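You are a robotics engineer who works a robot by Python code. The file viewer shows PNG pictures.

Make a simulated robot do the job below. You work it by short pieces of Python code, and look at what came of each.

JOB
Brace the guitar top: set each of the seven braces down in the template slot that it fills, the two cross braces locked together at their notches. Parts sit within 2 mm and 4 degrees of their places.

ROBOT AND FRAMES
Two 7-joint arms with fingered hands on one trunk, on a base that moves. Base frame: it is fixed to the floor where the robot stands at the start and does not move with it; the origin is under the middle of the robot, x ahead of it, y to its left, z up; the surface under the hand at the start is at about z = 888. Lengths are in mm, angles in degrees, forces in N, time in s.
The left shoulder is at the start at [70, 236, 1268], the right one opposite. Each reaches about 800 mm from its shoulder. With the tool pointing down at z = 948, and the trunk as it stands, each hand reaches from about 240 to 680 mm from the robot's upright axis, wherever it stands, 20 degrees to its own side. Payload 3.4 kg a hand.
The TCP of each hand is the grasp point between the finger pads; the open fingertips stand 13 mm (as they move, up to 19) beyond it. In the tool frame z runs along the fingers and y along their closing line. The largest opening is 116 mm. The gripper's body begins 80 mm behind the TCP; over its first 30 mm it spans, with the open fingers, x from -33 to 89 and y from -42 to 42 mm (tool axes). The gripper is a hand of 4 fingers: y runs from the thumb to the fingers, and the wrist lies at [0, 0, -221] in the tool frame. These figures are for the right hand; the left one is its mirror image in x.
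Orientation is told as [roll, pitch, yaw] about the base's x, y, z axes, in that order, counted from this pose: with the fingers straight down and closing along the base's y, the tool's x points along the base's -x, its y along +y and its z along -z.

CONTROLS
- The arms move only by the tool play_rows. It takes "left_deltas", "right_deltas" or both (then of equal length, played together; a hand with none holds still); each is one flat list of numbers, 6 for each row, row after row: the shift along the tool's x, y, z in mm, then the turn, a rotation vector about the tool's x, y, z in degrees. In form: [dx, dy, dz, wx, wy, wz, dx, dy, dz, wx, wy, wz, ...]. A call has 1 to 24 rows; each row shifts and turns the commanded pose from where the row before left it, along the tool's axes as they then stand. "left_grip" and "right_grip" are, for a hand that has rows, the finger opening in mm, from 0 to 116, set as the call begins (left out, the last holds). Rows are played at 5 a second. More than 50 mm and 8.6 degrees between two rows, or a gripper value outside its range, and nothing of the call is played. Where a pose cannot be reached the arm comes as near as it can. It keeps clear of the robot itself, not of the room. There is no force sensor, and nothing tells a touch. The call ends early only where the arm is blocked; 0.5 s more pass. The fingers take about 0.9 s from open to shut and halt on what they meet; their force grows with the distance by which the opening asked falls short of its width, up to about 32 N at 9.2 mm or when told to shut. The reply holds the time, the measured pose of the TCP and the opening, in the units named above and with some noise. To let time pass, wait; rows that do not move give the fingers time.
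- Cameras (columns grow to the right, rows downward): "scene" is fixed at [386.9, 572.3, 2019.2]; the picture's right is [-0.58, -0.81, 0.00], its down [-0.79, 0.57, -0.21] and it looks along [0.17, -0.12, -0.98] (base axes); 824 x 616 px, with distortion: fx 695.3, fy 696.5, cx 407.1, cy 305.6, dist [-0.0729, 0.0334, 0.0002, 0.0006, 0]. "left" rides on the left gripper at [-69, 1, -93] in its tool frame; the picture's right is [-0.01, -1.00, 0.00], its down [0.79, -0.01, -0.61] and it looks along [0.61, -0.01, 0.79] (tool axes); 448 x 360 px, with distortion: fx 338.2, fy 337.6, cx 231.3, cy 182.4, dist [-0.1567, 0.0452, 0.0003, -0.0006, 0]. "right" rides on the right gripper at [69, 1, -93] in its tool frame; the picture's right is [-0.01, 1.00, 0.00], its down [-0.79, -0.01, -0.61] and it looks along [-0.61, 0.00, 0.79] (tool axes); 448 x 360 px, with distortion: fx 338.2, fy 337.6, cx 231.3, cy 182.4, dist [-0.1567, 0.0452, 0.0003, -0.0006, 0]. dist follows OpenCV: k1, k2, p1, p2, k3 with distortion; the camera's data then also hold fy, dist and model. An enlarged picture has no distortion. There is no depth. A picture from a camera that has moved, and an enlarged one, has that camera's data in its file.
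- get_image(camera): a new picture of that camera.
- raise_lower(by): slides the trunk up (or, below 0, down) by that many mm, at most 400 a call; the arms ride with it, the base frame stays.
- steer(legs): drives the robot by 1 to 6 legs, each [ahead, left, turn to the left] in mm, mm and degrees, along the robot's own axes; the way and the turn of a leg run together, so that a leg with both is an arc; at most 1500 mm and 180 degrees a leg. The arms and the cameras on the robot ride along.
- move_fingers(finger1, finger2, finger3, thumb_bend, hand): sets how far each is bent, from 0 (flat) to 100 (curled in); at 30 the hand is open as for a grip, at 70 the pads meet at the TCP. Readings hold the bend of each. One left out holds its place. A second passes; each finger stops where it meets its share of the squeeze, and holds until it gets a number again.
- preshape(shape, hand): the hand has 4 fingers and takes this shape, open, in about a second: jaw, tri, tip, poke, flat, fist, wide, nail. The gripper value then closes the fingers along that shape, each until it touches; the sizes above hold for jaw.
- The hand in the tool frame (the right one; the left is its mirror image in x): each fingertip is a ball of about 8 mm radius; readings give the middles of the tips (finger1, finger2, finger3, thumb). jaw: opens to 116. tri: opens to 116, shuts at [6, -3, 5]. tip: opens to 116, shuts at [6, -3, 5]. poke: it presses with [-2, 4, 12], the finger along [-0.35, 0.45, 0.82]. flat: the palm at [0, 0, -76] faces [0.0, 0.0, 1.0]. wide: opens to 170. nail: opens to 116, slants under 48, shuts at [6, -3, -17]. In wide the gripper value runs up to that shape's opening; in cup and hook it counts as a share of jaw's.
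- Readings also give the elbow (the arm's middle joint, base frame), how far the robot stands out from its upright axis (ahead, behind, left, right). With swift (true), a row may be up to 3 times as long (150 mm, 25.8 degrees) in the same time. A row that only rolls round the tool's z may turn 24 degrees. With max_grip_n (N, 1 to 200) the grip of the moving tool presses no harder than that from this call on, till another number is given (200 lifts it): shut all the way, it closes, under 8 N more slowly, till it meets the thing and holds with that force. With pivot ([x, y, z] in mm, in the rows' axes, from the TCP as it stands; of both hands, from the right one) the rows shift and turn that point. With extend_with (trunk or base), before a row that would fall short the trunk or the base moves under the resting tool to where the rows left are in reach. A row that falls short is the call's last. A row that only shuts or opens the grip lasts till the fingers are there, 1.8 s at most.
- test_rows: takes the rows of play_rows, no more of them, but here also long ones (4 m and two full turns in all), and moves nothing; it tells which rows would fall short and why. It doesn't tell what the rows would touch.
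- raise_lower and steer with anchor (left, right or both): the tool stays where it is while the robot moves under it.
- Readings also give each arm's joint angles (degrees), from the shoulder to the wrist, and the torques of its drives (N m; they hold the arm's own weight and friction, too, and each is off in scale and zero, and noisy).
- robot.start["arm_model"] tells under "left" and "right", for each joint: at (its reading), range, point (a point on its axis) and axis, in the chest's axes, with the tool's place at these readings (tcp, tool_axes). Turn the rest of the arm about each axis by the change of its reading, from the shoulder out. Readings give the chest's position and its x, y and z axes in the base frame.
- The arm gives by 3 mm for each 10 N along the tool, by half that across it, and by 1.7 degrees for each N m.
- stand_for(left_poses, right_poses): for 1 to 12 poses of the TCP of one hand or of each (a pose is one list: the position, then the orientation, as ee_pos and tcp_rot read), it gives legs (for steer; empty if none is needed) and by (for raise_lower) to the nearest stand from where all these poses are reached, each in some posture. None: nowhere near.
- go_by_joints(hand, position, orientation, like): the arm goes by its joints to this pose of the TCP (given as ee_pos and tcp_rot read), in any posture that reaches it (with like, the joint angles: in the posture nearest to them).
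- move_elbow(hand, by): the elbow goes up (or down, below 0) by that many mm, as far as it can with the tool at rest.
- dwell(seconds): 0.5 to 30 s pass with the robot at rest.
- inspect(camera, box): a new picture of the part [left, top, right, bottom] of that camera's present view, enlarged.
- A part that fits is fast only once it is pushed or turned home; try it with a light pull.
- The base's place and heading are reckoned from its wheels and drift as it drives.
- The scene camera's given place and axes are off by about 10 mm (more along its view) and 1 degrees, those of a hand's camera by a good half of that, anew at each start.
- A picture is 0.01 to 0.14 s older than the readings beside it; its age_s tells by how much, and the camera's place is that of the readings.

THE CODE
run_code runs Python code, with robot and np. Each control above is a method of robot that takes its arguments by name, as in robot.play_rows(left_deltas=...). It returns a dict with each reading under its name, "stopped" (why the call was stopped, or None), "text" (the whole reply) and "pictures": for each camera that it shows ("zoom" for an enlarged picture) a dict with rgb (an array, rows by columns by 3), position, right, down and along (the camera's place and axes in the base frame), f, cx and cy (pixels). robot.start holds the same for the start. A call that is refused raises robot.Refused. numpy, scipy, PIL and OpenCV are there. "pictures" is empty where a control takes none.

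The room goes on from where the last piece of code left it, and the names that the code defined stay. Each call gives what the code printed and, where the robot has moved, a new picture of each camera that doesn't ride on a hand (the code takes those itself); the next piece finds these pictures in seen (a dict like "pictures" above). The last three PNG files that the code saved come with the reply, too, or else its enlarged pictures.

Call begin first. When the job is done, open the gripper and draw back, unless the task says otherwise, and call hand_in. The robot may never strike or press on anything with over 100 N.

Request:
begin()

```text
The code runs in /workdir/runs/start0.
t: 0.0
left_ee_pos: [318.9, 472.2, 1143.6]
left_tcp_rot: [0.0, 0.0, 0.0]
left_gripper_width: 115.9
left_shape: jaw
left_bend: [30.0, 30.0, 30.0, 30.0]
left_fingertips: [[-18.8, 65.4, 5.1], [19.6, 65.7, 5.1], [19.2, -66.3, 5.0], [-19.2, -65.7, 4.6]]
left_joint angles: [35.6, 122.3, -34.9, 116.5, -64.6, 83.1, -84.0]
left_joint torques: [2.65, 9.53, 4.6, -2.45, -0.02, -0.04, -0.07]
left_elbow: [10.2, 477.2, 1389.5]
right_ee_pos: [502.5, 14.5, 1195.6]
right_tcp_rot: [-0.1, 0.1, 0.0]
right_gripper_width: 116.2
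right_shape: jaw
right_bend: [30.0, 30.0, 30.0, 30.0]
right_fingertips: [[18.8, 66.4, 4.6], [-18.7, 66.3, 5.2], [-19.2, -65.5, 5.2], [18.9, -66.3, 4.8]]
right_joint angles: [104.4, 5.3, -82.5, 64.7, -80.5, 103.9, 151.5]
right_joint torques: [12.71, 1.74, 4.95, -0.3, -0.11, -0.13, -0.16]
right_elbow: [334.6, -232.5, 1339.0]
trunk travel left (down, up): [-775.0, 165.0]
robot x, y, heading: [1.0, -3.3, -0.0]
stands out: [551.0, 263.0, 550.0, 299.0]
chest position: [2.6, 1.7, 1267.7]
chest axes: [[1.0, 0.0, -0.0022], [0.0, 1.0, -0.0017], [0.0022, 0.0017, 1.0]]
at 0 s; pictures: scene
```

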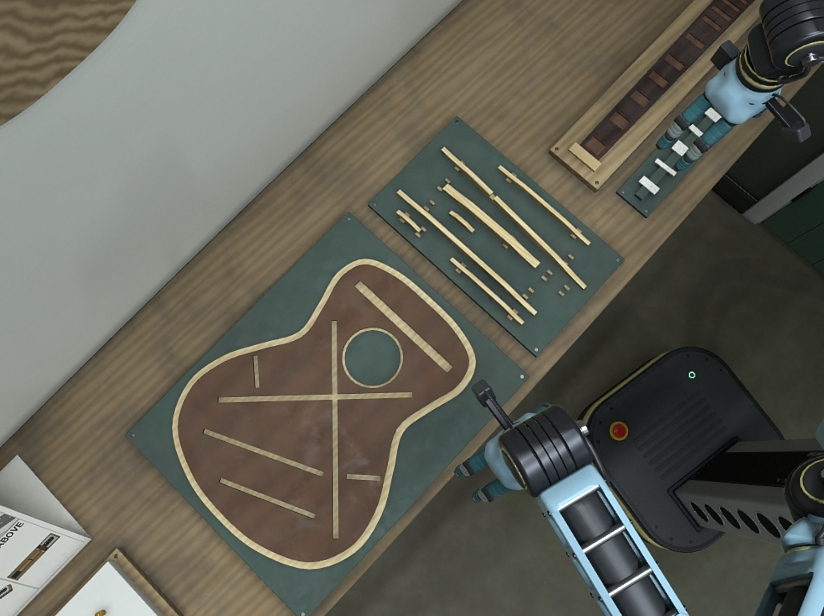

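```python
import json
print(robot.start.keys())
print(robot.start["arm_model"])
r=robot.inspect(camera="scene", box=[360,105,640,365])
print({k:v for k,v in r['pictures']['zoom'].items() if k!='rgb'}, r['pictures']['zoom']['rgb'].shape)
r2=robot.inspect(camera="scene", box=[150,240,490,580])
print(r2['text'])
print({k:v for k,v in robot.start['pictures']['scene'].items() if k!='rgb'})
```

```text
dict_keys(['stopped', 'text', 't', 'left_ee_pos', 'left_tcp_rot', 'left_gripper_width', 'left_shape', 'left_bend', 'left_fingertips', 'left_joint angles', 'left_joint torques', 'left_elbow', 'right_ee_pos', 'right_tcp_rot', 'right_gripper_width', 'right_shape', 'right_bend', 'right_fingertips', 'right_joint angles', 'right_joint torques', 'right_elbow', 'trunk travel left (down, up)', 'robot x, y, heading', 'stands out', 'chest position', 'chest axes', 'pictures', 'arm_model'])
{'left': {'at': [35.58, 122.27, -34.88, 116.51, -64.65, 83.11, -83.97], 'range': [[-66.0, 170.0], [-23.0, 147.0], [-147.0, 147.0], [2.0, 144.0], [-164.0, 164.0], [-115.0, 115.0], [-172.0, 172.0]], 'point': [[67.2, 167.1, 0.5], [67.2, 234.0, 0.6], [41.7, 303.3, 36.3], [9.2, 473.8, 122.1], [109.3, 489.3, 123.0], [313.1, 467.8, 98.9], [313.3, 467.9, 43.9]], 'axis': [[0.0, -1.0, -0.0017], [0.812, -0.001, 0.5837], [0.3116, -0.8448, -0.4349], [-0.0596, 0.4394, -0.8963], [-0.9877, 0.104, 0.1166], [0.1051, 0.9945, 0.0028], [-0.0036, -0.0025, 1.0]], 'slides': [False, False, False, False, False, False, False], 'tcp': [313.9, 468.3, -122.5], 'tool_axes': [[-1.0, 0.0, -0.0036], [0.0, 1.0, 0.0025], [0.0036, 0.0025, -1.0]]}, 'right': {'at': [104.42, 5.32, -82.5, 64.72, -80.53, 103.87, 151.5], 'range': [[-66.0, 170.0], [-23.0, 147.0], [-147.0, 147.0], [2.0, 144.0], [-164.0, 164.0], [-115.0, 115.0], [-172.0, 172.0]], 'point':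 [[67.2, -171.3, 0.0], [67.2, -238.2, -0.2], [146.3, -245.8, 20.3], [332.4, -235.4, 72.5], [401.6, -167.1, 100.8], [497.1, 8.9, 151.0], [497.3, 9.0, 96.0]], 'axis': [[0.0, -1.0, -0.0017], [0.2511, 0.0016, -0.968], [0.9638, -0.0931, 0.2499], [-0.2607, -0.1315, 0.9564], [0.4625, 0.8526, 0.2433], [-0.8788, 0.4772, -0.0019], [0.0034, 0.0023, -1.0]], 'slides': [False, False, False, False, False, False, False], 'tcp': [497.8, 9.4, -70.4], 'tool_axes': [[-1.0, 0.0, -0.0034], [0.0, 1.0, 0.0023], [0.0034, 0.0023, -1.0]]}}
{'position': array([ 386.9,  572.3, 2019.2]), 'right': array([-0.5843, -0.8115,  0.    ]), 'down': array([-0.7928,  0.5708, -0.2135]), 'along': array([ 0.1733, -0.1248, -0.9769]), 'f': 1623.3, 'cx': 191.8, 'cy': 473.6, 'age_s': 0.077} (613, 824, 3)
1.77 times; it has an f, cx and cy of its own
{'position': array([ 386.9,  572.3, 2019.2]), 'right': array([-0.5843, -0.8115,  0.    ]), 'down': array([-0.7928,  0.5708, -0.2135]), 'along': array([ 0.1733, -0.1248, -0.9769]), 'f': 695.3, 'cx': 407.1, 'cy': 305.6, 'fy': 696.5, 'dist': array([-0.0729,  0.0334,  0.0002,  0.0006,  0.    ]), 'model': 'radial', 'age_s': 0.077}
at 0 s; pictures: 002_zoom.png, 003_zoom.png
```

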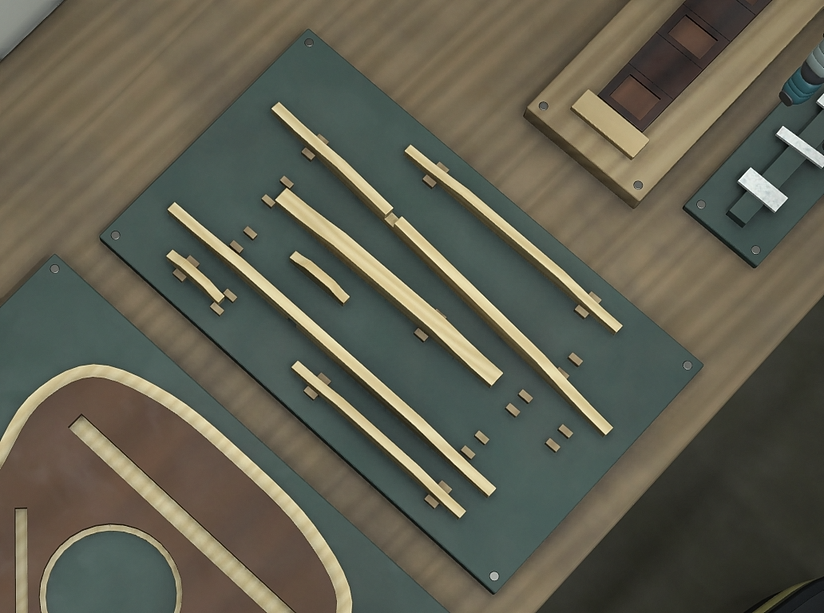

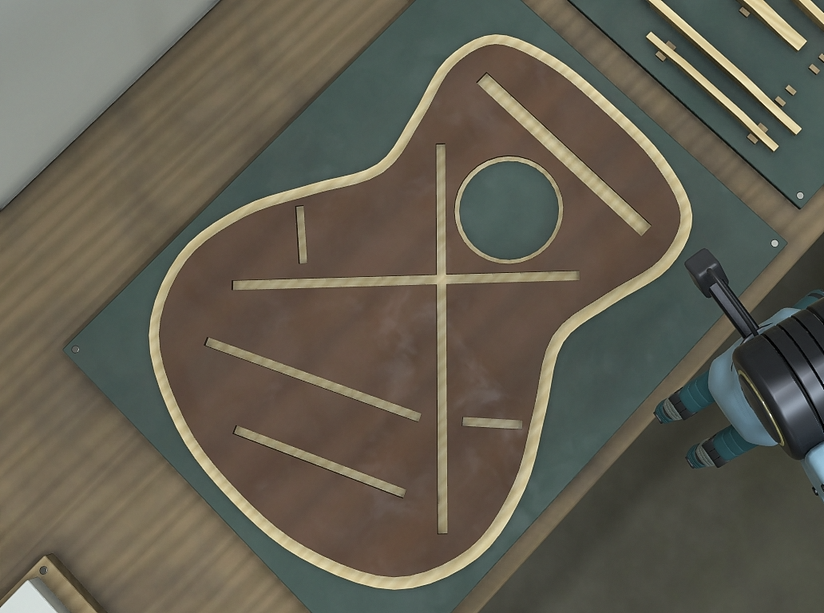

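```python
from PIL import Image
import cv2
def save(p,name):
    Image.fromarray(p['rgb'] if isinstance(p,dict) else p).save(name)
z1=robot.inspect(camera="scene", box=[385,135,525,240])['pictures']['zoom']
z2=robot.inspect(camera="scene", box=[440,225,600,345])['pictures']['zoom']
L=robot.get_image(camera="left")['pictures']['left']; R=robot.get_image(camera="right")['pictures']['right']
save(z1,'a.png');save(z2,'b.png');save(np.hstack([L['rgb'],R['rgb']]),'c.png')
for p in (L,R): print({k:v for k,v in p.items() if k!='rgb'})
```

```text
{'position': array([ 387.9,  475.1, 1234.8]), 'right': array([ 0.009 , -1.    ,  0.0019]), 'down': array([-0.7946, -0.006 ,  0.6071]), 'along': array([-0.607 , -0.0069, -0.7946]), 'f': 338.2, 'cx': 231.3, 'cy': 182.4, 'fy': 337.6, 'dist': array([-0.1567,  0.0452,  0.0003, -0.0006,  0.    ]), 'model': 'radial', 'age_s': 0.023}
{'position': array([ 435.6,   13.7, 1290. ]), 'right': array([ 0.0089,  1.    , -0.0029]), 'down': array([ 0.7959, -0.0053,  0.6055]), 'along': array([ 0.6055, -0.0077, -0.7959]), 'f': 338.2, 'cx': 231.3, 'cy': 182.4, 'fy': 337.6, 'dist': array([-0.1567,  0.0452,  0.0003, -0.0006,  0.    ]), 'model': 'radial', 'age_s': 0.02}
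at 0 s; pictures: a.png, b.png, c.png
```

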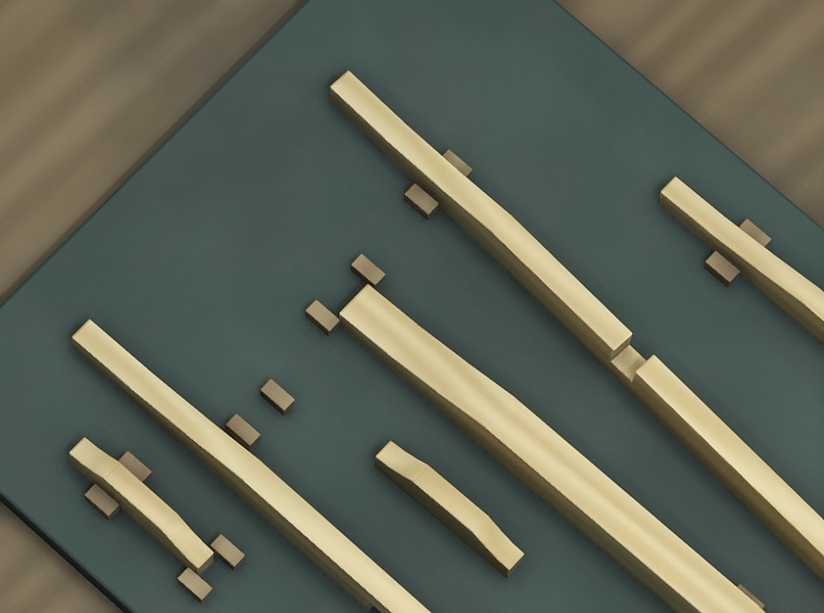

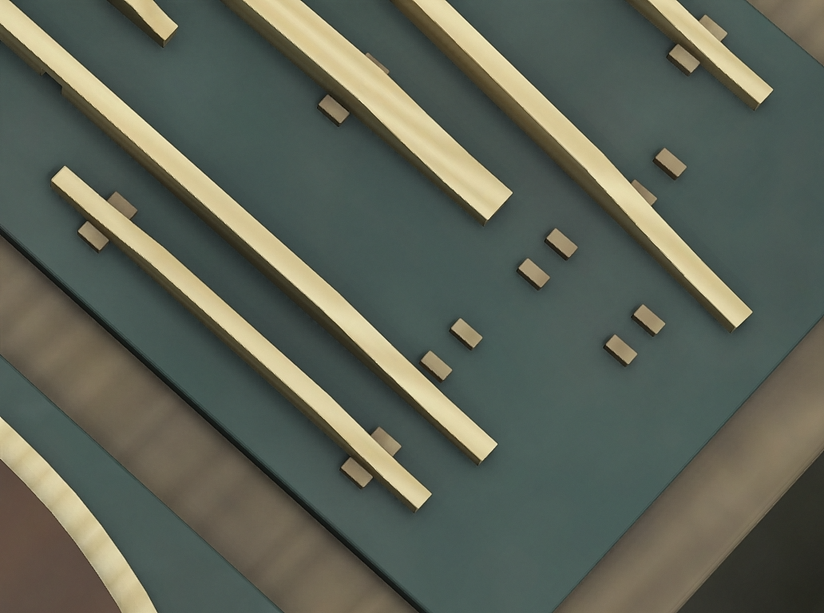

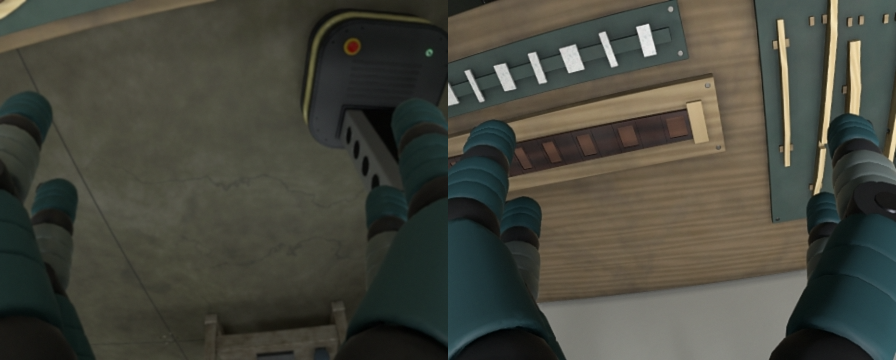

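```python
from scipy.spatial.transform import Rotation as Rot
def camR(p): return np.array([p['right'],p['down'],p['along']])
def proj(p,P):
    P=np.asarray(P,float); q=(P-p['position'])@camR(p).T
    x=q[...,0]/q[...,2]; y=q[...,1]/q[...,2]
    d=p.get('dist')
    if d is not None:
        k1,k2,p1,p2,k3=d; r2=x*x+y*y; s=1+k1*r2+k2*r2*r2+k3*r2**3
        x,y=x*s+2*p1*x*y+p2*(r2+2*x*x), y*s+p1*(r2+2*y*y)+2*p2*x*y
    return np.stack([p['f']*x+p['cx'],p.get('fy',p['f'])*y+p['cy']],-1)
def ray(p,uv):
    uv=np.asarray(uv,float); sh=uv.shape
    K=np.array([[p['f'],0,p['cx']],[0,p.get('fy',p['f']),p['cy']],[0,0,1]])
    d=p.get('dist'); d=np.zeros(5) if d is None else np.array(d,float)
    n=cv2.undistortPointsIter(uv.reshape(-1,1,2),K,d,None,None,(3,50,1e-9)).reshape(-1,2)
    v=np.c_[n,np.ones(len(n))]@camR(p)
    v/=np.linalg.norm(v,axis=1)[:,None]
    return v.reshape(sh[:-1]+(3,))
def hit(p,uv,z):
    v=ray(p,uv); t=(z-p['position'][2])/v[...,2]
    return p['position']+v*t[...,None]
def ortho(p,x0,x1,y0,y1,z,s=2.0,grid=50):
    # picture up = +x, picture left = +y
    xs=x1-(np.arange(int((x1-x0)*s))+.5)/s; ys=y1-(np.arange(int((y1-y0)*s))+.5)/s
    X,Y=np.meshgrid(xs,ys,indexing='ij'); P=np.stack([X,Y,np.full_like(X,z)],-1)
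    uv=proj(p,P).astype(np.float32)
    im=cv2.remap(p['rgb'],uv[...,0],uv[...,1],cv2.INTER_CUBIC)
    if grid:
        for x in range(int(np.ceil(x0/grid))*grid,int(x1),grid):
            v=int((x1-x)*s); im[v,::4]=(0,255,255); cv2.putText(im,str(x),(2,v-2),0,0.4,(255,255,0),1)
        for y in range(int(np.ceil(y0/grid))*grid,int(y1),grid):
            u=min(int((y1-y)*s),im.shape[1]-1); im[::4,u]=(0,255,255); cv2.putText(im,str(y),(u+2,12),0,0.4,(255,255,0),1)
    return im
S0=robot.start['pictures']['scene']
save(ortho(S0,250,1050,-150,1150,888,1.0,100),'a.png')
```

```text
at 0 s; pictures: a.png
```

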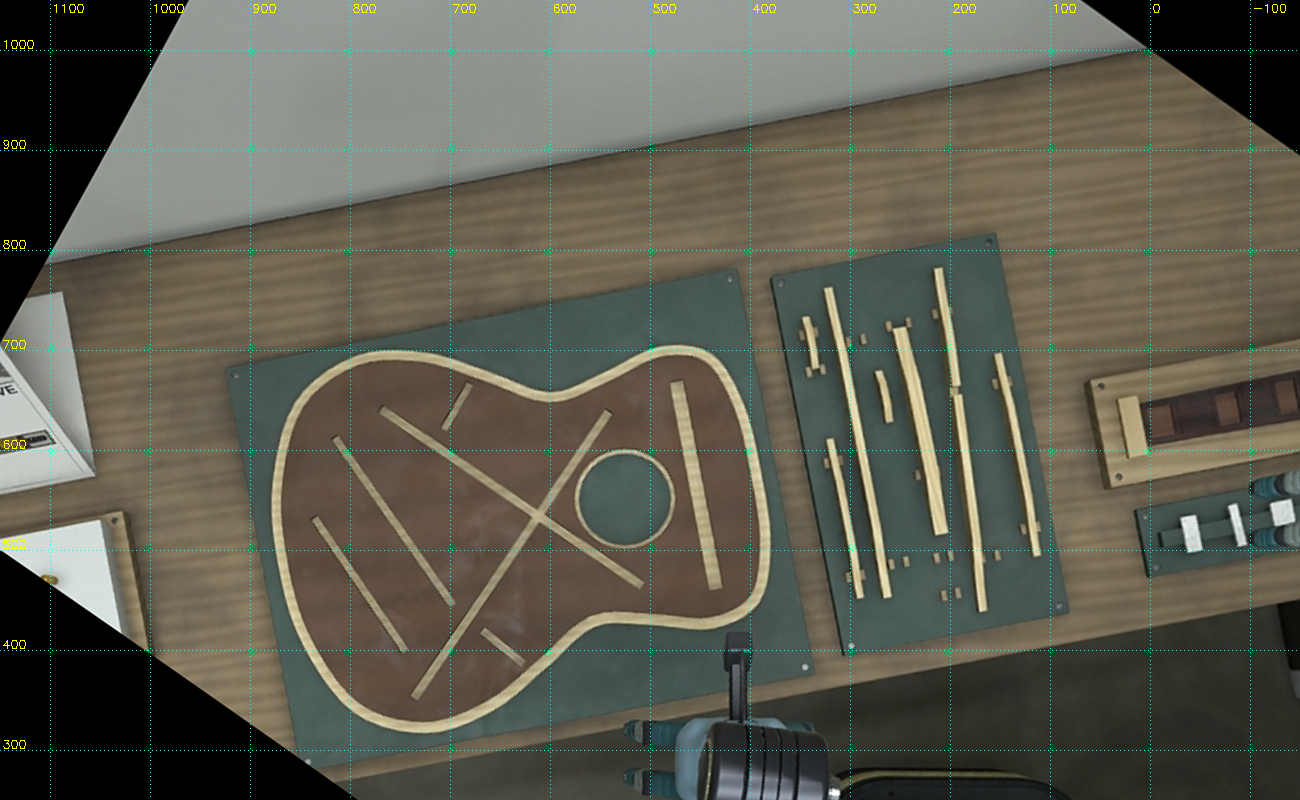

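```python
import time
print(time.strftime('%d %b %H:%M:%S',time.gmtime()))
save(ortho(S0,-600,700,-900,900,200,0.6,100),'a.png')
tiles=[]
def tile_scene(x0,y0,x1,y1,w=137,h=102,ov=14):
    out=[]
    nx=int(np.ceil((x1-x0-ov)/(w-ov))); ny=int(np.ceil((y1-y0-ov)/(h-ov)))
    for a in np.linspace(x0,x1-w,nx):
        for b in np.linspace(y0,y1-h,ny):
            a_=int(a);b_=int(b)
            out.append(robot.inspect(camera="scene",box=[a_,b_,a_+w,b_+h])['pictures']['zoom'])
    return out
t0=time.time()
tilesT=tile_scene(120,205,535,616); tilesB=tile_scene(362,110,630,362)
print(len(tilesT),len(tilesB),time.time()-t0)
def mosaic(tl,fr,u0,u1,v0,v1,z,s):
    # fr: function (U,V,z)->world
    us=u1-(np.arange(int((u1-u0)*s))+.5)/s; vs=v1-(np.arange(int((v1-v0)*s))+.5)/s
    U,V=np.meshgrid(us,vs,indexing='ij'); P=fr(U,V,np.full_like(U,z))
    out=np.zeros(U.shape+(3,),np.uint8); best=np.zeros(U.shape)
    for p in tl:
        uv=proj(p,P).astype(np.float32); H,W=p['rgb'].shape[:2]
        m=np.minimum(np.minimum(uv[...,0],W-1-uv[...,0]),np.minimum(uv[...,1],H-1-uv[...,1]))
        k=m>best
        if k.any():
            im=cv2.remap(p['rgb'],uv[...,0],uv[...,1],cv2.INTER_CUBIC); out[k]=im[k]; best[k]=m[k]
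    return out
th=np.radians(11.0)
def frT(U,V,Z): return np.stack([U*np.cos(th)-V*np.sin(th),U*np.sin(th)+V*np.cos(th),Z],-1)
mB=mosaic(tilesB,frT,440,850,-30,240,895,3); save(mB,'b.png')
mT=mosaic(tilesT,frT,430,860,240,780,895,2.4); save(mT,'c.png')
```

```text
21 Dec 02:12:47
Traceback (most recent call last):
  File "code4", line 4, in <module>
    save(ortho(S0,-600,700,-900,900,200,0.6,100),'a.png')
         ~~~~~^^^^^^^^^^^^^^^^^^^^^^^^^^^^^^^^^^
  File "code3", line 31, in ortho
    v=int((x1-x)*s); im[v,::4]=(0,255,255); cv2.putText(im,str(x),(2,v-2),0,0.4,(255,255,0),1)
                     ~~^^^^^^^
IndexError: index 780 is out of bounds for axis 0 with size 780
at 0 s; pictures: none, as the robot has not moved
```

```python
save(ortho(S0,-599,701,-899,901,200,0.6,100),'a.png')
def tile_scene(x0,y0,x1,y1,w=137,h=102,ov=14):
    out=[]
    nx=int(np.ceil((x1-x0-ov)/(w-ov))); ny=int(np.ceil((y1-y0-ov)/(h-ov)))
    for a in np.linspace(x0,x1-w,nx):
        for b in np.linspace(y0,y1-h,ny):
            a_=int(a);b_=int(b)
            out.append(robot.inspect(camera="scene",box=[a_,b_,a_+w,b_+h])['pictures']['zoom'])
    return out
t0=time.time()
tilesT=tile_scene(120,205,535,616); tilesB=tile_scene(362,110,630,362)
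print(len(tilesT),len(tilesB),time.time()-t0)
def mosaic(tl,fr,u0,u1,v0,v1,z,s):
    us=u1-(np.arange(int((u1-u0)*s))+.5)/s; vs=v1-(np.arange(int((v1-v0)*s))+.5)/s
    U,V=np.meshgrid(us,vs,indexing='ij'); P=fr(U,V,np.full_like(U,z))
    out=np.zeros(U.shape+(3,),np.uint8); best=np.zeros(U.shape)
    for p in tl:
        uv=proj(p,P).astype(np.float32); H,W=p['rgb'].shape[:2]
        m=np.minimum(np.minimum(uv[...,0],W-1-uv[...,0]),np.minimum(uv[...,1],H-1-uv[...,1]))
        k=m>best
        if k.any():
            im=cv2.remap(p['rgb'],uv[...,0],uv[...,1],cv2.INTER_CUBIC); out[k]=im[k]; best[k]=m[k]
    return out
th=np.radians(11.0)
def frT(U,V,Z): return np.stack([U*np.cos(th)-V*np.sin(th),U*np.sin(th)+V*np.cos(th),Z],-1)
mB=mosaic(tilesB,frT,440,850,-30,240,895,3); save(mB,'b.png')
mT=mosaic(tilesT,frT,430,860,240,780,895,2.4); save(mT,'c.png')
```

```text
20 9 57.627376317977905
at 0 s; pictures: a.png, b.png, c.png
```

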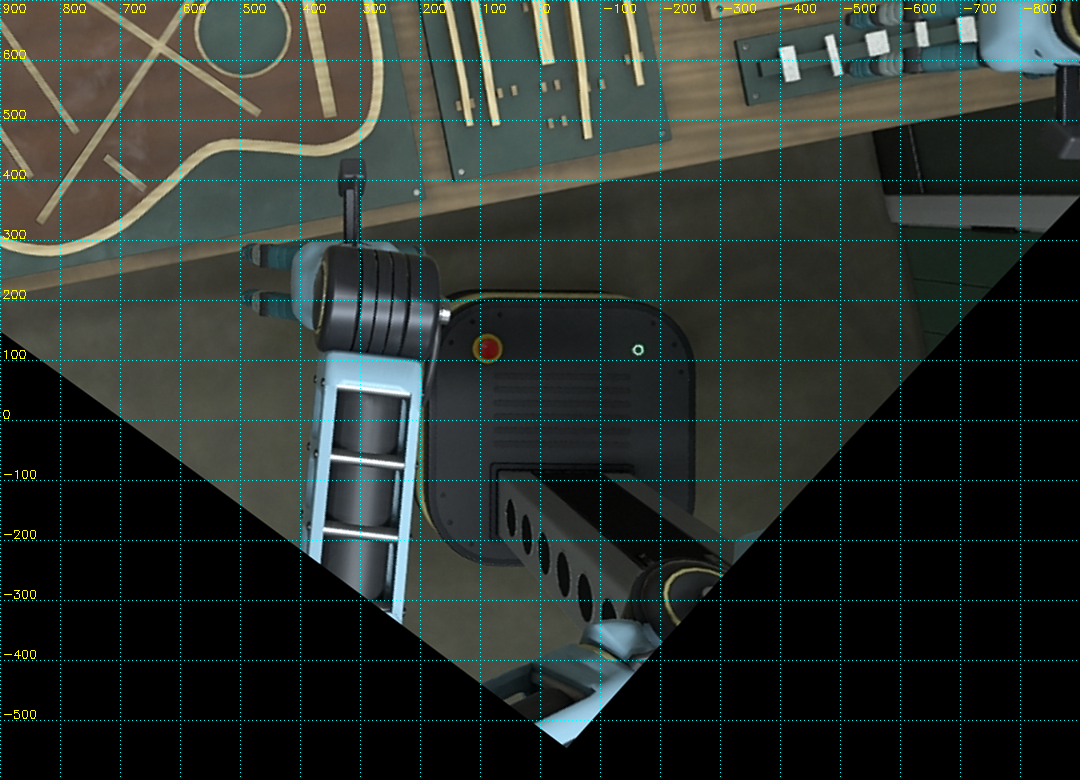

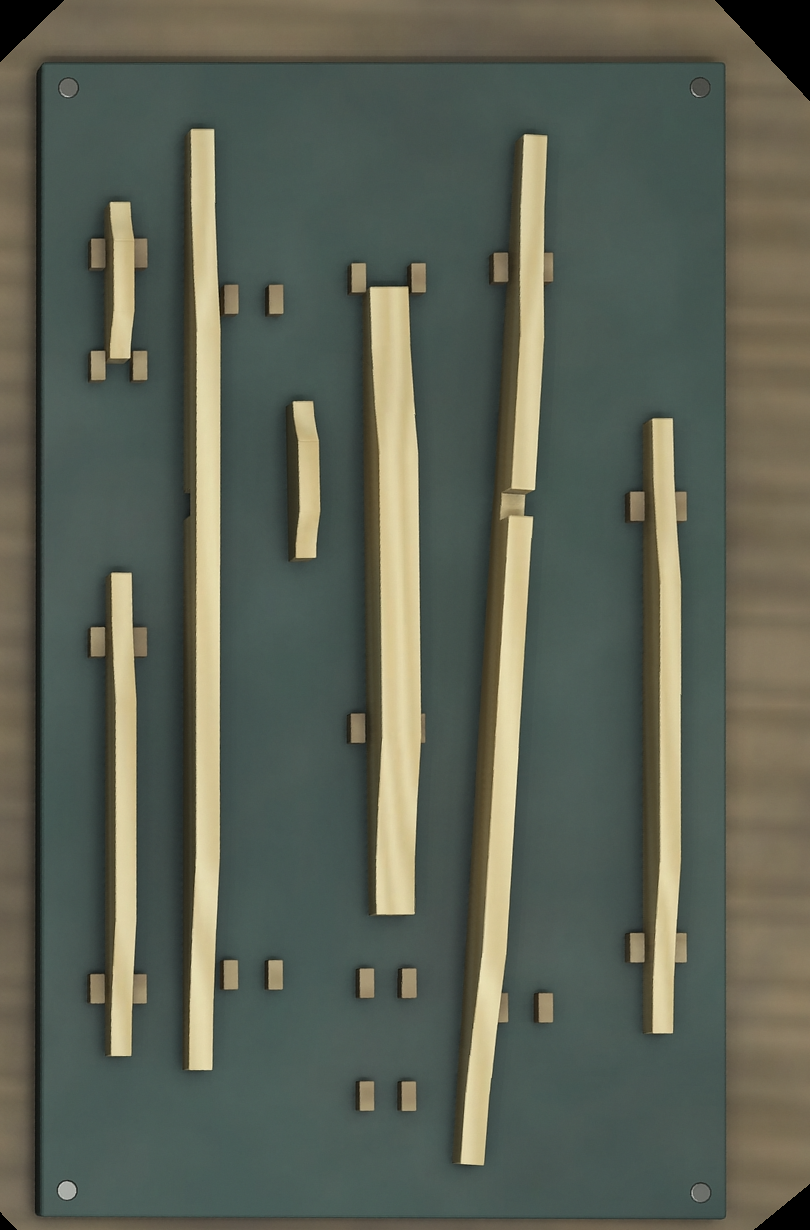

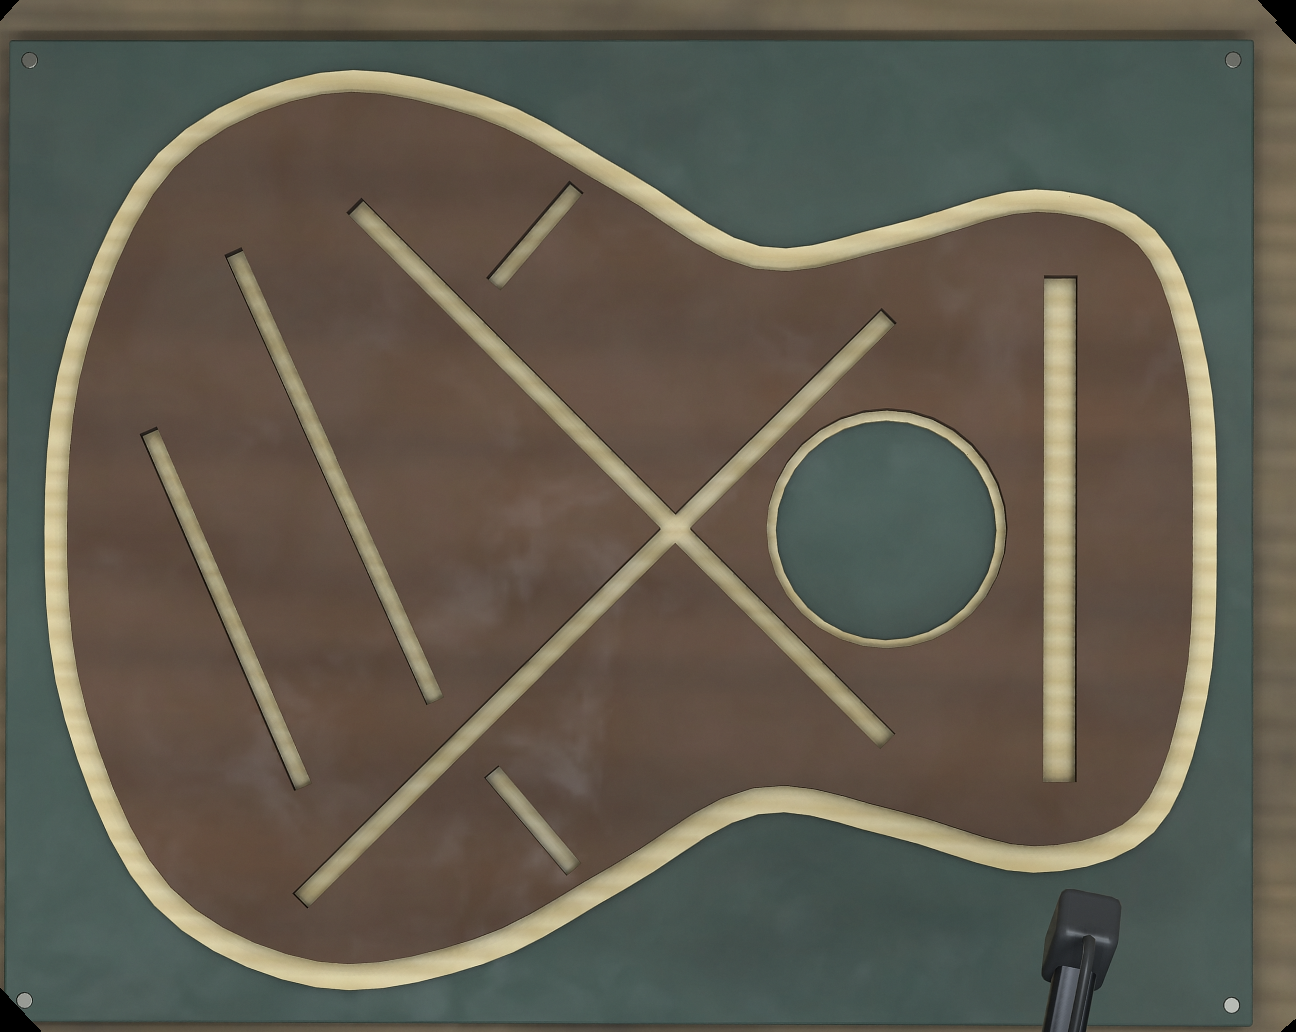

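```python
R0=np.diag([-1.,1,-1])
def rpy2R(a): return Rot.from_euler('xyz',a,degrees=True).as_matrix()@R0
def R2rpy(Rm): return Rot.from_matrix(Rm@R0.T).as_euler('xyz',degrees=True)
last=dict(robot.start)
def upd(r):
    global last
    if 'left_ee_pos' in r: last=r
    if r.get('stopped'): print('STOPPED:',r['stopped'])
    return r
def cur(h='left'): return np.array(last[h+'_ee_pos'],float), rpy2R(last[h+'_tcp_rot'])
def rows_between(p0,Ra,p1,Rb,step=30,astep=7,n=None):
    rv=Rot.from_matrix(Ra.T@Rb).as_rotvec(degrees=True)
    if n is None: n=max(1,int(np.ceil(np.linalg.norm(p1-p0)/step)),int(np.ceil(np.linalg.norm(rv)/astep)))
    rows=[];Rc=Ra.copy();dR=Rot.from_rotvec(rv/n,degrees=True).as_matrix()
    for i in range(n):
        rows.append(list(Rc.T@((p1-p0)/n))+list(rv/n)); Rc=Rc@dR
    return rows
def flat(rows): return [float(x) for r in rows for x in r]
def show(h='left'):
    print(h,last[h+'_ee_pos'],last[h+'_tcp_rot'],'w',last[h+'_gripper_width'],'j',last[h+'_joint angles'],'elbow',last[h+'_elbow'],'t',last['t'])
g=robot.get_image(camera='left'); print(g.keys()); print(g['text'])
p,Rm=cur()
rows=rows_between(p,Rm,np.array([200,520,1120.]),rpy2R([0,0,90]))+rows_between(np.array([200,520,1120.]),rpy2R([0,0,90]),np.array([170,560,1020.]),rpy2R([0,0,170]),astep=8.5)
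print(len(rows))
print(robot.test_rows(left_deltas=flat(rows))['text'])
def W(u,v,z=0): return frT(np.array(float(u)),np.array(float(v)),np.array(float(z)))
poses=[list(W(u,v,915))+[0,0,11+y] for u,v,y in [(652,171,180),(635,70,180),(610,17,180),(579,198,180),(759,199,180),(608,532,138),(666,521,45),(664,640,204),(607,687,204),(763,557,140),(519,558,219)]]
print(robot.stand_for(left_poses=[[float(x) for x in q] for q in poses])['text'])
```

```text
dict_keys(['stopped', 'text', 'taken', 'pictures'])
taken
23
every row is in reach
left fingertips at the last pose, as now bent (base frame): [[139.0, 497.0, 1015.0], [176.0, 491.0, 1015.0], [199.0, 621.0, 1015.0], [162.0, 627.0, 1015.0]]
legs: [[225.0, 225.0, 0.0]]
by: 0.0
at 0 s; pictures: scene
```

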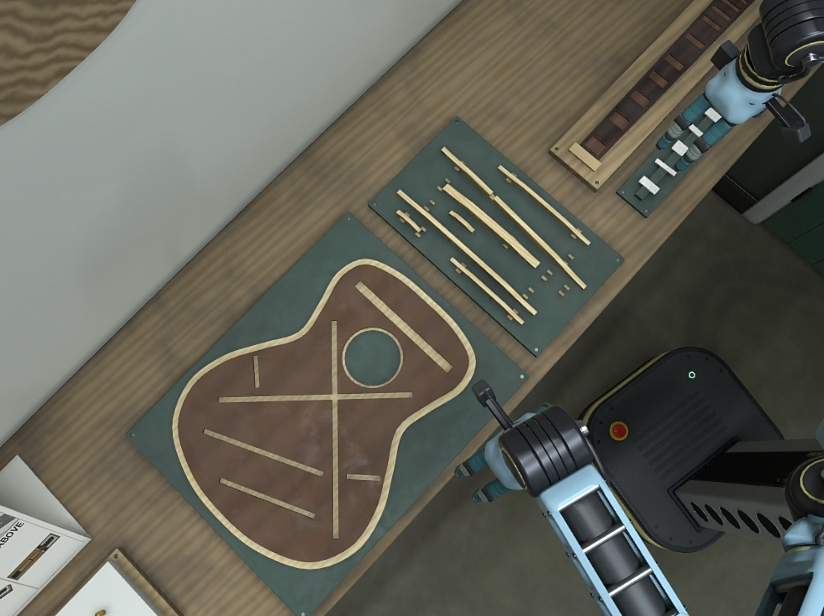

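```python
r=upd(robot.play_rows(left_deltas=flat(rows))); print(r['text']); print(r['pictures'].keys())
L=robot.get_image(camera='left')['pictures']['left']
save(cv2.resize((255*(L['rgb']/255.)**0.6).astype(np.uint8),None,fx=2,fy=2,interpolation=cv2.INTER_CUBIC),'a.png')
print({k:v for k,v in L.items() if k!='rgb'})
```

```text
t: 6.0
left_ee_pos: [170.1, 560.2, 1018.9]
left_tcp_rot: [0.1, -0.3, 169.8]
left_gripper_width: 115.9
left_shape: jaw
left_bend: [30.0, 30.0, 30.0, 30.0]
left_fingertips: [[-18.8, 65.4, 5.1], [19.6, 65.7, 5.1], [19.2, -66.3, 5.0], [-19.2, -65.7, 4.6]]
left_joint angles: [51.4, 138.1, -82.2, 120.3, -73.6, 60.3, 59.7]
left_joint torques: [-1.66, 7.63, 4.04, -1.39, -0.19, -0.08, -0.04]
left_elbow: [-73.2, 441.8, 1386.7]
right_ee_pos: [502.1, 14.3, 1195.5]
right_tcp_rot: [-0.1, 0.1, 0.0]
right_gripper_width: 116.2
right_shape: jaw
right_bend: [30.0, 30.0, 30.0, 30.0]
right_fingertips: [[18.8, 66.4, 4.6], [-18.7, 66.3, 5.2], [-19.2, -65.5, 5.2], [18.9, -66.3, 4.8]]
right_joint angles: [104.4, 5.2, -82.5, 64.5, -80.5, 104.0, 151.3]
right_joint torques: [12.81, 1.78, 4.95, -0.46, -0.11, -0.15, -0.17]
right_elbow: [334.6, -232.5, 1339.0]
left joints allow a turn about the tool's z of: [230.0, -140.0]
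trunk travel left (down, up): [-775.0, 165.0]
robot x, y, heading: [1.0, -3.3, -0.0]
stands out: [551.0, 263.0, 639.0, 298.0]
chest position: [1.3, 2.3, 1269.1]
chest axes: [[1.0, 0.0, -0.0016], [0.0, 1.0, -0.0017], [0.0016, 0.0017, 1.0]]
dict_keys([])
{'position': array([ 103.8,  572.4, 1111.7]), 'right': array([ 0.1652,  0.9862, -0.0024]), 'down': array([ 0.7869, -0.1303,  0.6031]), 'along': array([ 0.5945, -0.1015, -0.7976]), 'f': 338.2, 'cx': 231.3, 'cy': 182.4, 'fy': 337.6, 'dist': array([-0.1567,  0.0452,  0.0003, -0.0006,  0.    ]), 'model': 'radial', 'age_s': 0.046}
at 6 s; pictures: scene, a.png
```

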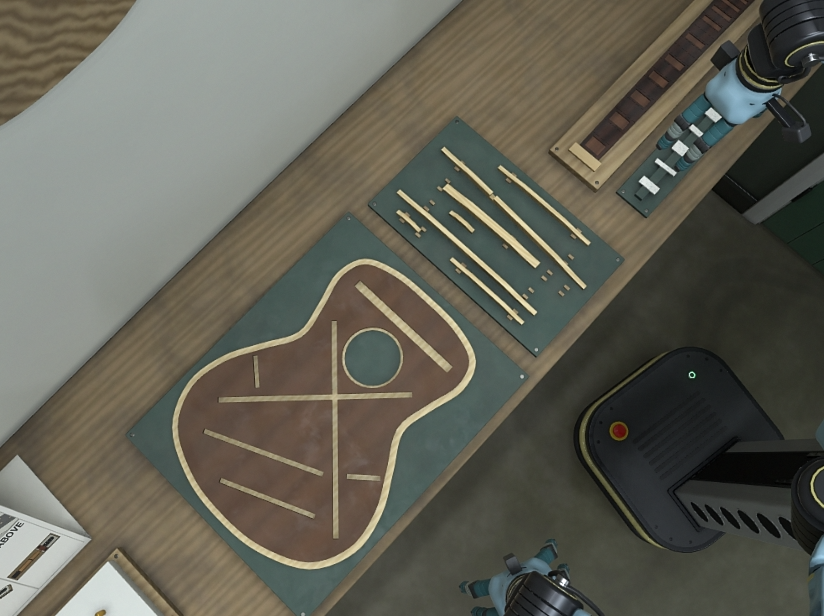

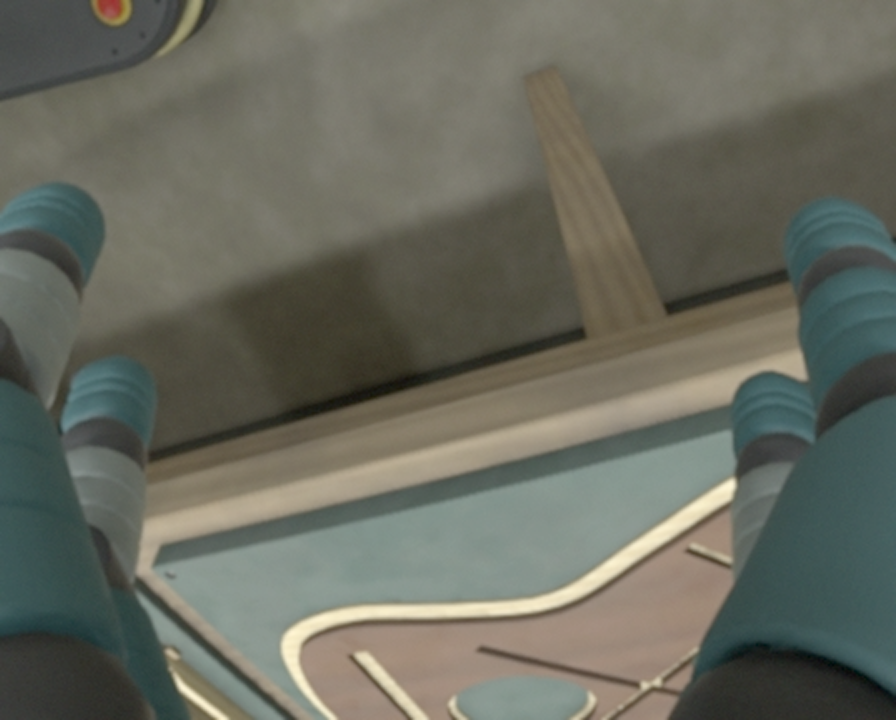

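```python
def toUV(P): P=np.asarray(P,float); return np.stack([P[...,0]*np.cos(th)+P[...,1]*np.sin(th),-P[...,0]*np.sin(th)+P[...,1]*np.cos(th),P[...,2]],-1)
for q in [(263,38),(278,33),(200,188),(100,40),(60,33)]:
    h=hit(L,np.array(q,float),0); print(q,h.round(),toUV(h).round())
cmd={'left':(np.array([170,560,1020.]),rpy2R([0,0,170]))}
def goto(p1,rpy,h='left',step=30,astep=7,grip=None,n=None,**kw):
    p0,Ra=cmd[h]; p1=np.array(p1,float); Rb=rpy2R(rpy) if np.ndim(rpy)==1 else rpy
    rows=rows_between(p0,Ra,p1,Rb,step,astep,n)
    for i in range(0,len(rows),24):
        a={h+'_deltas':flat(rows[i:i+24])}
        if grip is not None: a[h+'_grip']=grip
        r=upd(robot.play_rows(**a,**kw))
        if r['stopped']: 
            print(r['text']); cmd[h]=cur(h); return r
    cmd[h]=(p1,Rb)
    e=np.array(r[h+'_ee_pos'])-p1
    if np.linalg.norm(e)>4: print('LARGE ERR',e, r['text'])
    return r
def big(p,g=1.0,s=2): return cv2.resize((255*(p['rgb']/255.)**g).astype(np.uint8),None,fx=s,fy=s,interpolation=cv2.INTER_CUBIC)
def img(c='left'): return robot.get_image(camera=c)['pictures'][c]
goto([170,540,1020],[0,0,135]); show()
L2=img(); save(big(L2,0.6),'a.png')
```

```text
(263, 38) [379. 626.   0.] [491. 542.   0.]
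(278, 33) [370. 675.   0.] [492. 592.   0.]
(200, 188) [940. 297.   0.] [979. 112.   0.]
(100, 40) [289. 106.   0.] [304.  49.   0.]
(60, 33) [238. -19.   0.] [230. -64.   0.]
left [167.5, 538.7, 1021.0] [0.1, 0.0, 134.9] w 115.9 j [54.9, 140.1, -83.2, 125.3, -76.6, 61.6, 28.4] elbow [-86.5, 435.4, 1382.3] t 7.6
at 8 s; pictures: scene, a.png
```

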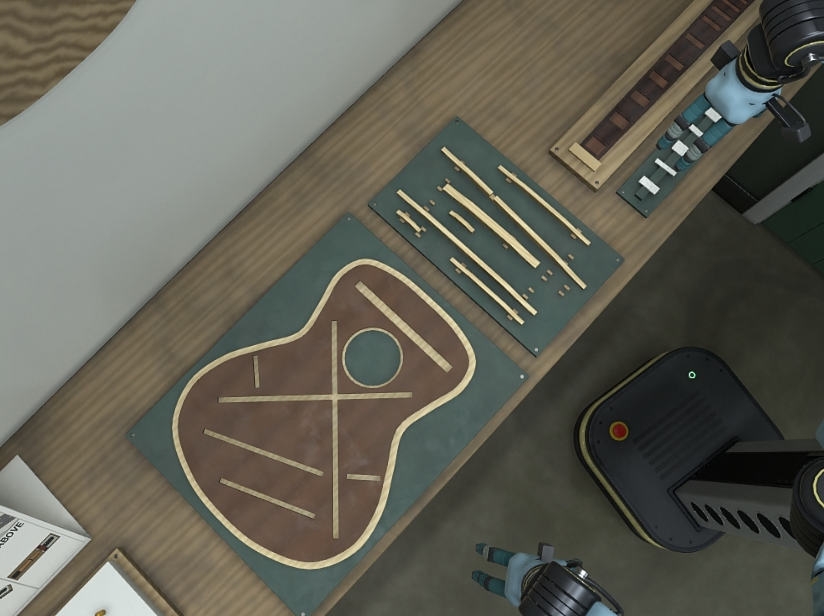

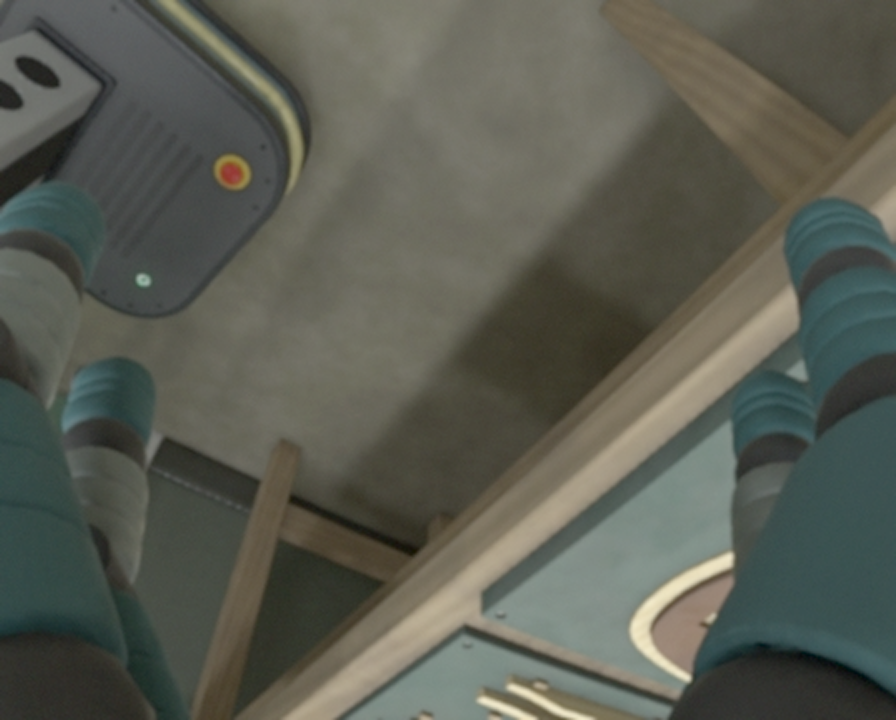

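```python
cmd['right']=cur('right')
goto([330,-330,1190],[0,0,0],h='right'); show('right')
goto([330,380,1120],[0,0,170]); show()
r=upd(robot.steer(legs=[[0,0,11]])); print(r['robot x, y, heading'])
r=upd(robot.steer(legs=[[120,124,0]])); print(r['text'])
```

```text
right [328.4, -332.5, 1189.1] [0.2, 0.0, 0.1] w 116.2 j [109.5, 86.8, -80.5, 127.0, -70.6, 111.9, 134.0] elbow [107.0, -510.5, 1286.3] t 10.8
left [328.4, 380.0, 1120.8] [0.0, 0.0, 170.0] w 115.9 j [38.9, 106.7, -29.8, 128.5, -73.5, 89.8, 109.0] elbow [51.5, 502.7, 1337.1] t 13.3
[0.2, -1.7, 10.7]
t: 16.8
left_ee_pos: [345.6, 576.2, 1121.3]
left_tcp_rot: [0.0, -0.1, -179.1]
left_gripper_width: 115.9
left_shape: jaw
left_bend: [30.0, 30.0, 30.0, 30.0]
left_fingertips: [[-18.8, 65.4, 5.1], [19.6, 65.7, 5.1], [19.2, -66.3, 5.0], [-19.2, -65.7, 4.6]]
left_joint angles: [38.9, 106.7, -29.7, 128.5, -73.6, 89.8, 109.0]
left_joint torques: [3.13, 7.69, 4.56, -1.71, -0.18, 0.13, -0.04]
left_elbow: [48.6, 642.0, 1336.9]
right_ee_pos: [480.8, -123.9, 1189.7]
right_tcp_rot: [0.4, -0.1, 10.9]
right_gripper_width: 116.2
right_shape: jaw
right_bend: [30.0, 30.0, 30.0, 30.0]
right_fingertips: [[18.8, 66.4, 4.6], [-18.7, 66.3, 5.2], [-19.2, -65.5, 5.2], [18.9, -66.3, 4.8]]
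right_joint angles: [109.5, 87.1, -80.5, 127.1, -70.6, 111.8, 133.9]
right_joint torques: [4.46, -2.42, 4.31, -1.21, -0.2, -0.24, -0.19]
right_elbow: [298.9, -337.2, 1287.9]
trunk travel left (down, up): [-776.0, 164.0]
robot x, y, heading: [93.6, 140.1, 10.9]
stands out: [378.0, 263.0, 573.0, 573.0]
chest position: [94.7, 141.4, 1269.5]
chest axes: [[0.9817, 0.1907, -0.0007], [-0.1907, 0.9817, 0.0005], [0.0008, -0.0003, 1.0]]
at 17 s; pictures: scene
```

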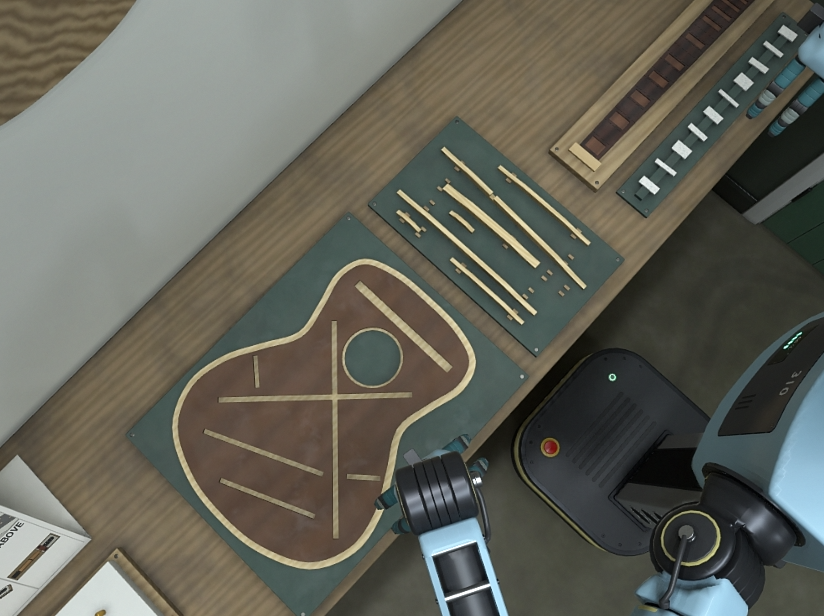

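```python
r=upd(robot.steer(legs=[[115,0,0]])); print(r['robot x, y, heading'], r['chest position']); show(); show('right')
cmd['left']=cur(); cmd['right']=cur('right')
print(robot.stand_for(left_poses=[[float(x) for x in q] for q in poses])['text'])
L=img(); save(big(L),'a.png')
```

```text
[206.2, 165.2, 10.7] [207.5, 162.7, 1270.1]
left [458.1, 598.8, 1121.6] [0.1, 0.1, -179.1] w 115.9 j [38.9, 106.7, -29.8, 128.5, -73.5, 89.8, 109.0] elbow [158.7, 666.3, 1334.7] t 18.9
right [591.4, -102.9, 1188.6] [0.1, -0.3, 11.0] w 116.2 j [109.6, 87.1, -80.5, 127.2, -70.6, 111.8, 134.0] elbow [412.7, -309.4, 1288.9] t 18.9
legs: [[75.0, 0.0, 0.0]]
by: 0.0
at 19 s; pictures: scene, a.png
```

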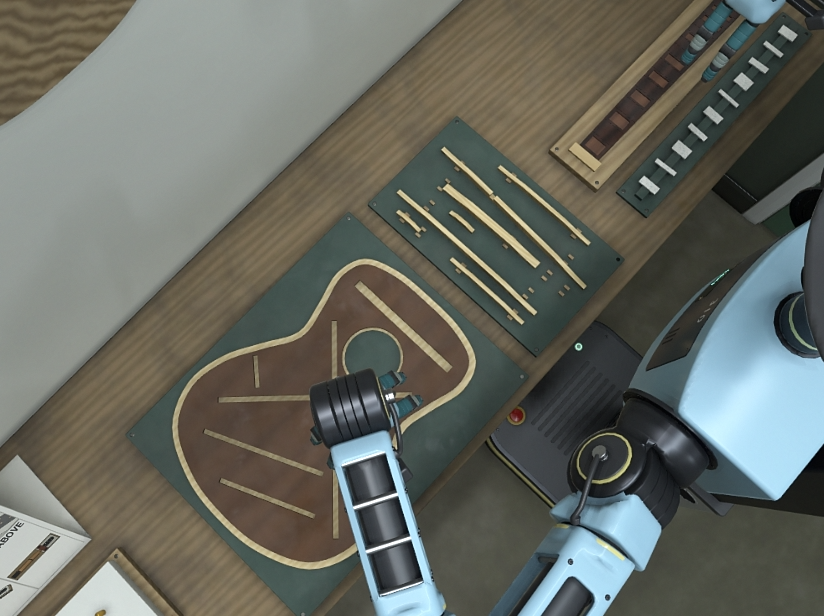

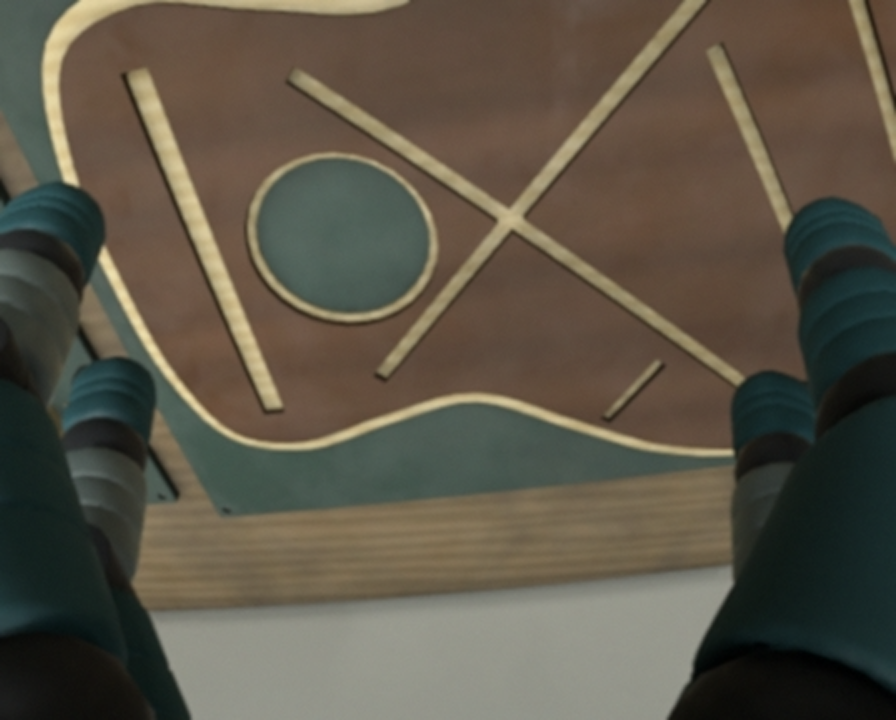

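```python
for q in poses:
    s=robot.stand_for(left_poses=[[float(x) for x in q]])
    p0,Ra=cmd['left']
    rows=rows_between(p0,Ra,np.array(q[:3])+[0,0,0],rpy2R(q[3:]),n=12)
    t=robot.test_rows(left_deltas=flat(rows))
    print(np.round(q),s['text'].replace('\n',' '),'|',t['text'].split('left fingertips')[0])
```

```text
[607. 292. 915.   0.   0. 191.] legs: [] by: 0.0 | every row is in reach

[610. 190. 915.   0.   0. 191.] legs: [] by: 0.0 | every row is in reach

[596. 133. 915.   0.   0. 191.] legs: [] by: -100.0 | every row is in reach

[531. 305. 915.   0.   0. 191.] legs: [] by: 0.0 | every row is in reach

[707. 340. 915.   0.   0. 191.] legs: [[75.0, 0.0, 0.0]] by: 0.0 | every row is in reach

[495. 638. 915.   0.   0. 149.] legs: [] by: 0.0 | every row is in reach

[554. 639. 915.   0.   0.  56.] legs: [] by: 0.0 | every row is in reach

[530. 755. 915.   0.   0. 215.] legs: [] by: -100.0 | every row is in reach

[465. 790. 915.   0.   0. 215.] legs: [] by: 0.0 | every row is in reach

[643. 692. 915.   0.   0. 151.] legs: [[75.0, 0.0, 0.0]] by: 0.0 | every row is in reach

[403. 647. 915.   0.   0. 230.] legs: [] by: 0.0 | every row is in reach
at 19 s; pictures: scene
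```

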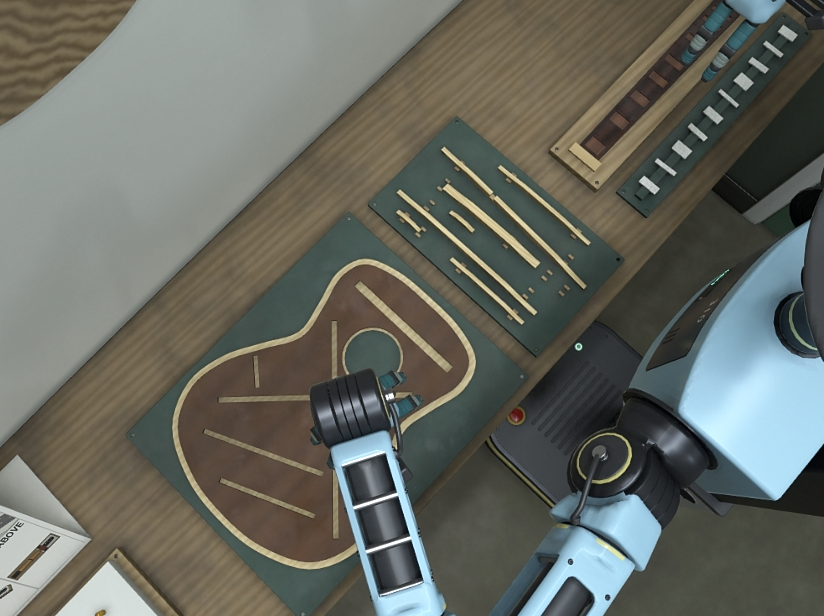

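```python
goto([500,600,1000],[0,0,191]); show()
L=img(); save(big(L),'a.png')
z=robot.inspect(camera='left',box=[0,0,448,360])['pictures']['zoom']; print(z['rgb'].shape,{k:v for k,v in z.items() if k!='rgb'}); save(z,'b.png')
z=robot.inspect(camera='left',box=[180,60,300,156])['pictures']['zoom']; print(z['rgb'].shape,{k:v for k,v in z.items() if k!='rgb'}); save(z,'c.png')
```

```text
left [500.7, 599.0, 1001.6] [0.0, -0.2, -168.9] w 115.9 j [26.5, 89.6, -35.2, 121.8, -94.8, 82.9, 122.5] elbow [211.6, 682.4, 1263.9] t 21.2
(358, 448, 3) {'position': array([ 433.1,  586. , 1094.2]), 'right': array([-0.201 ,  0.9796,  0.002 ]), 'down': array([0.7817, 0.1593, 0.603 ]), 'along': array([ 0.5903,  0.1228, -0.7978]), 'f': 300.2, 'cx': 231.1, 'cy': 181.8, 'age_s': 0.023}
(358, 448, 3) {'position': array([ 433.1,  586. , 1094.2]), 'right': array([-0.201 ,  0.9796,  0.002 ]), 'down': array([0.7817, 0.1593, 0.603 ]), 'along': array([ 0.5903,  0.1228, -0.7978]), 'f': 1216.8, 'cx': 191.3, 'cy': 453.7, 'age_s': 0.023}
at 21 s; pictures: scene, a.png, b.png, c.png
```

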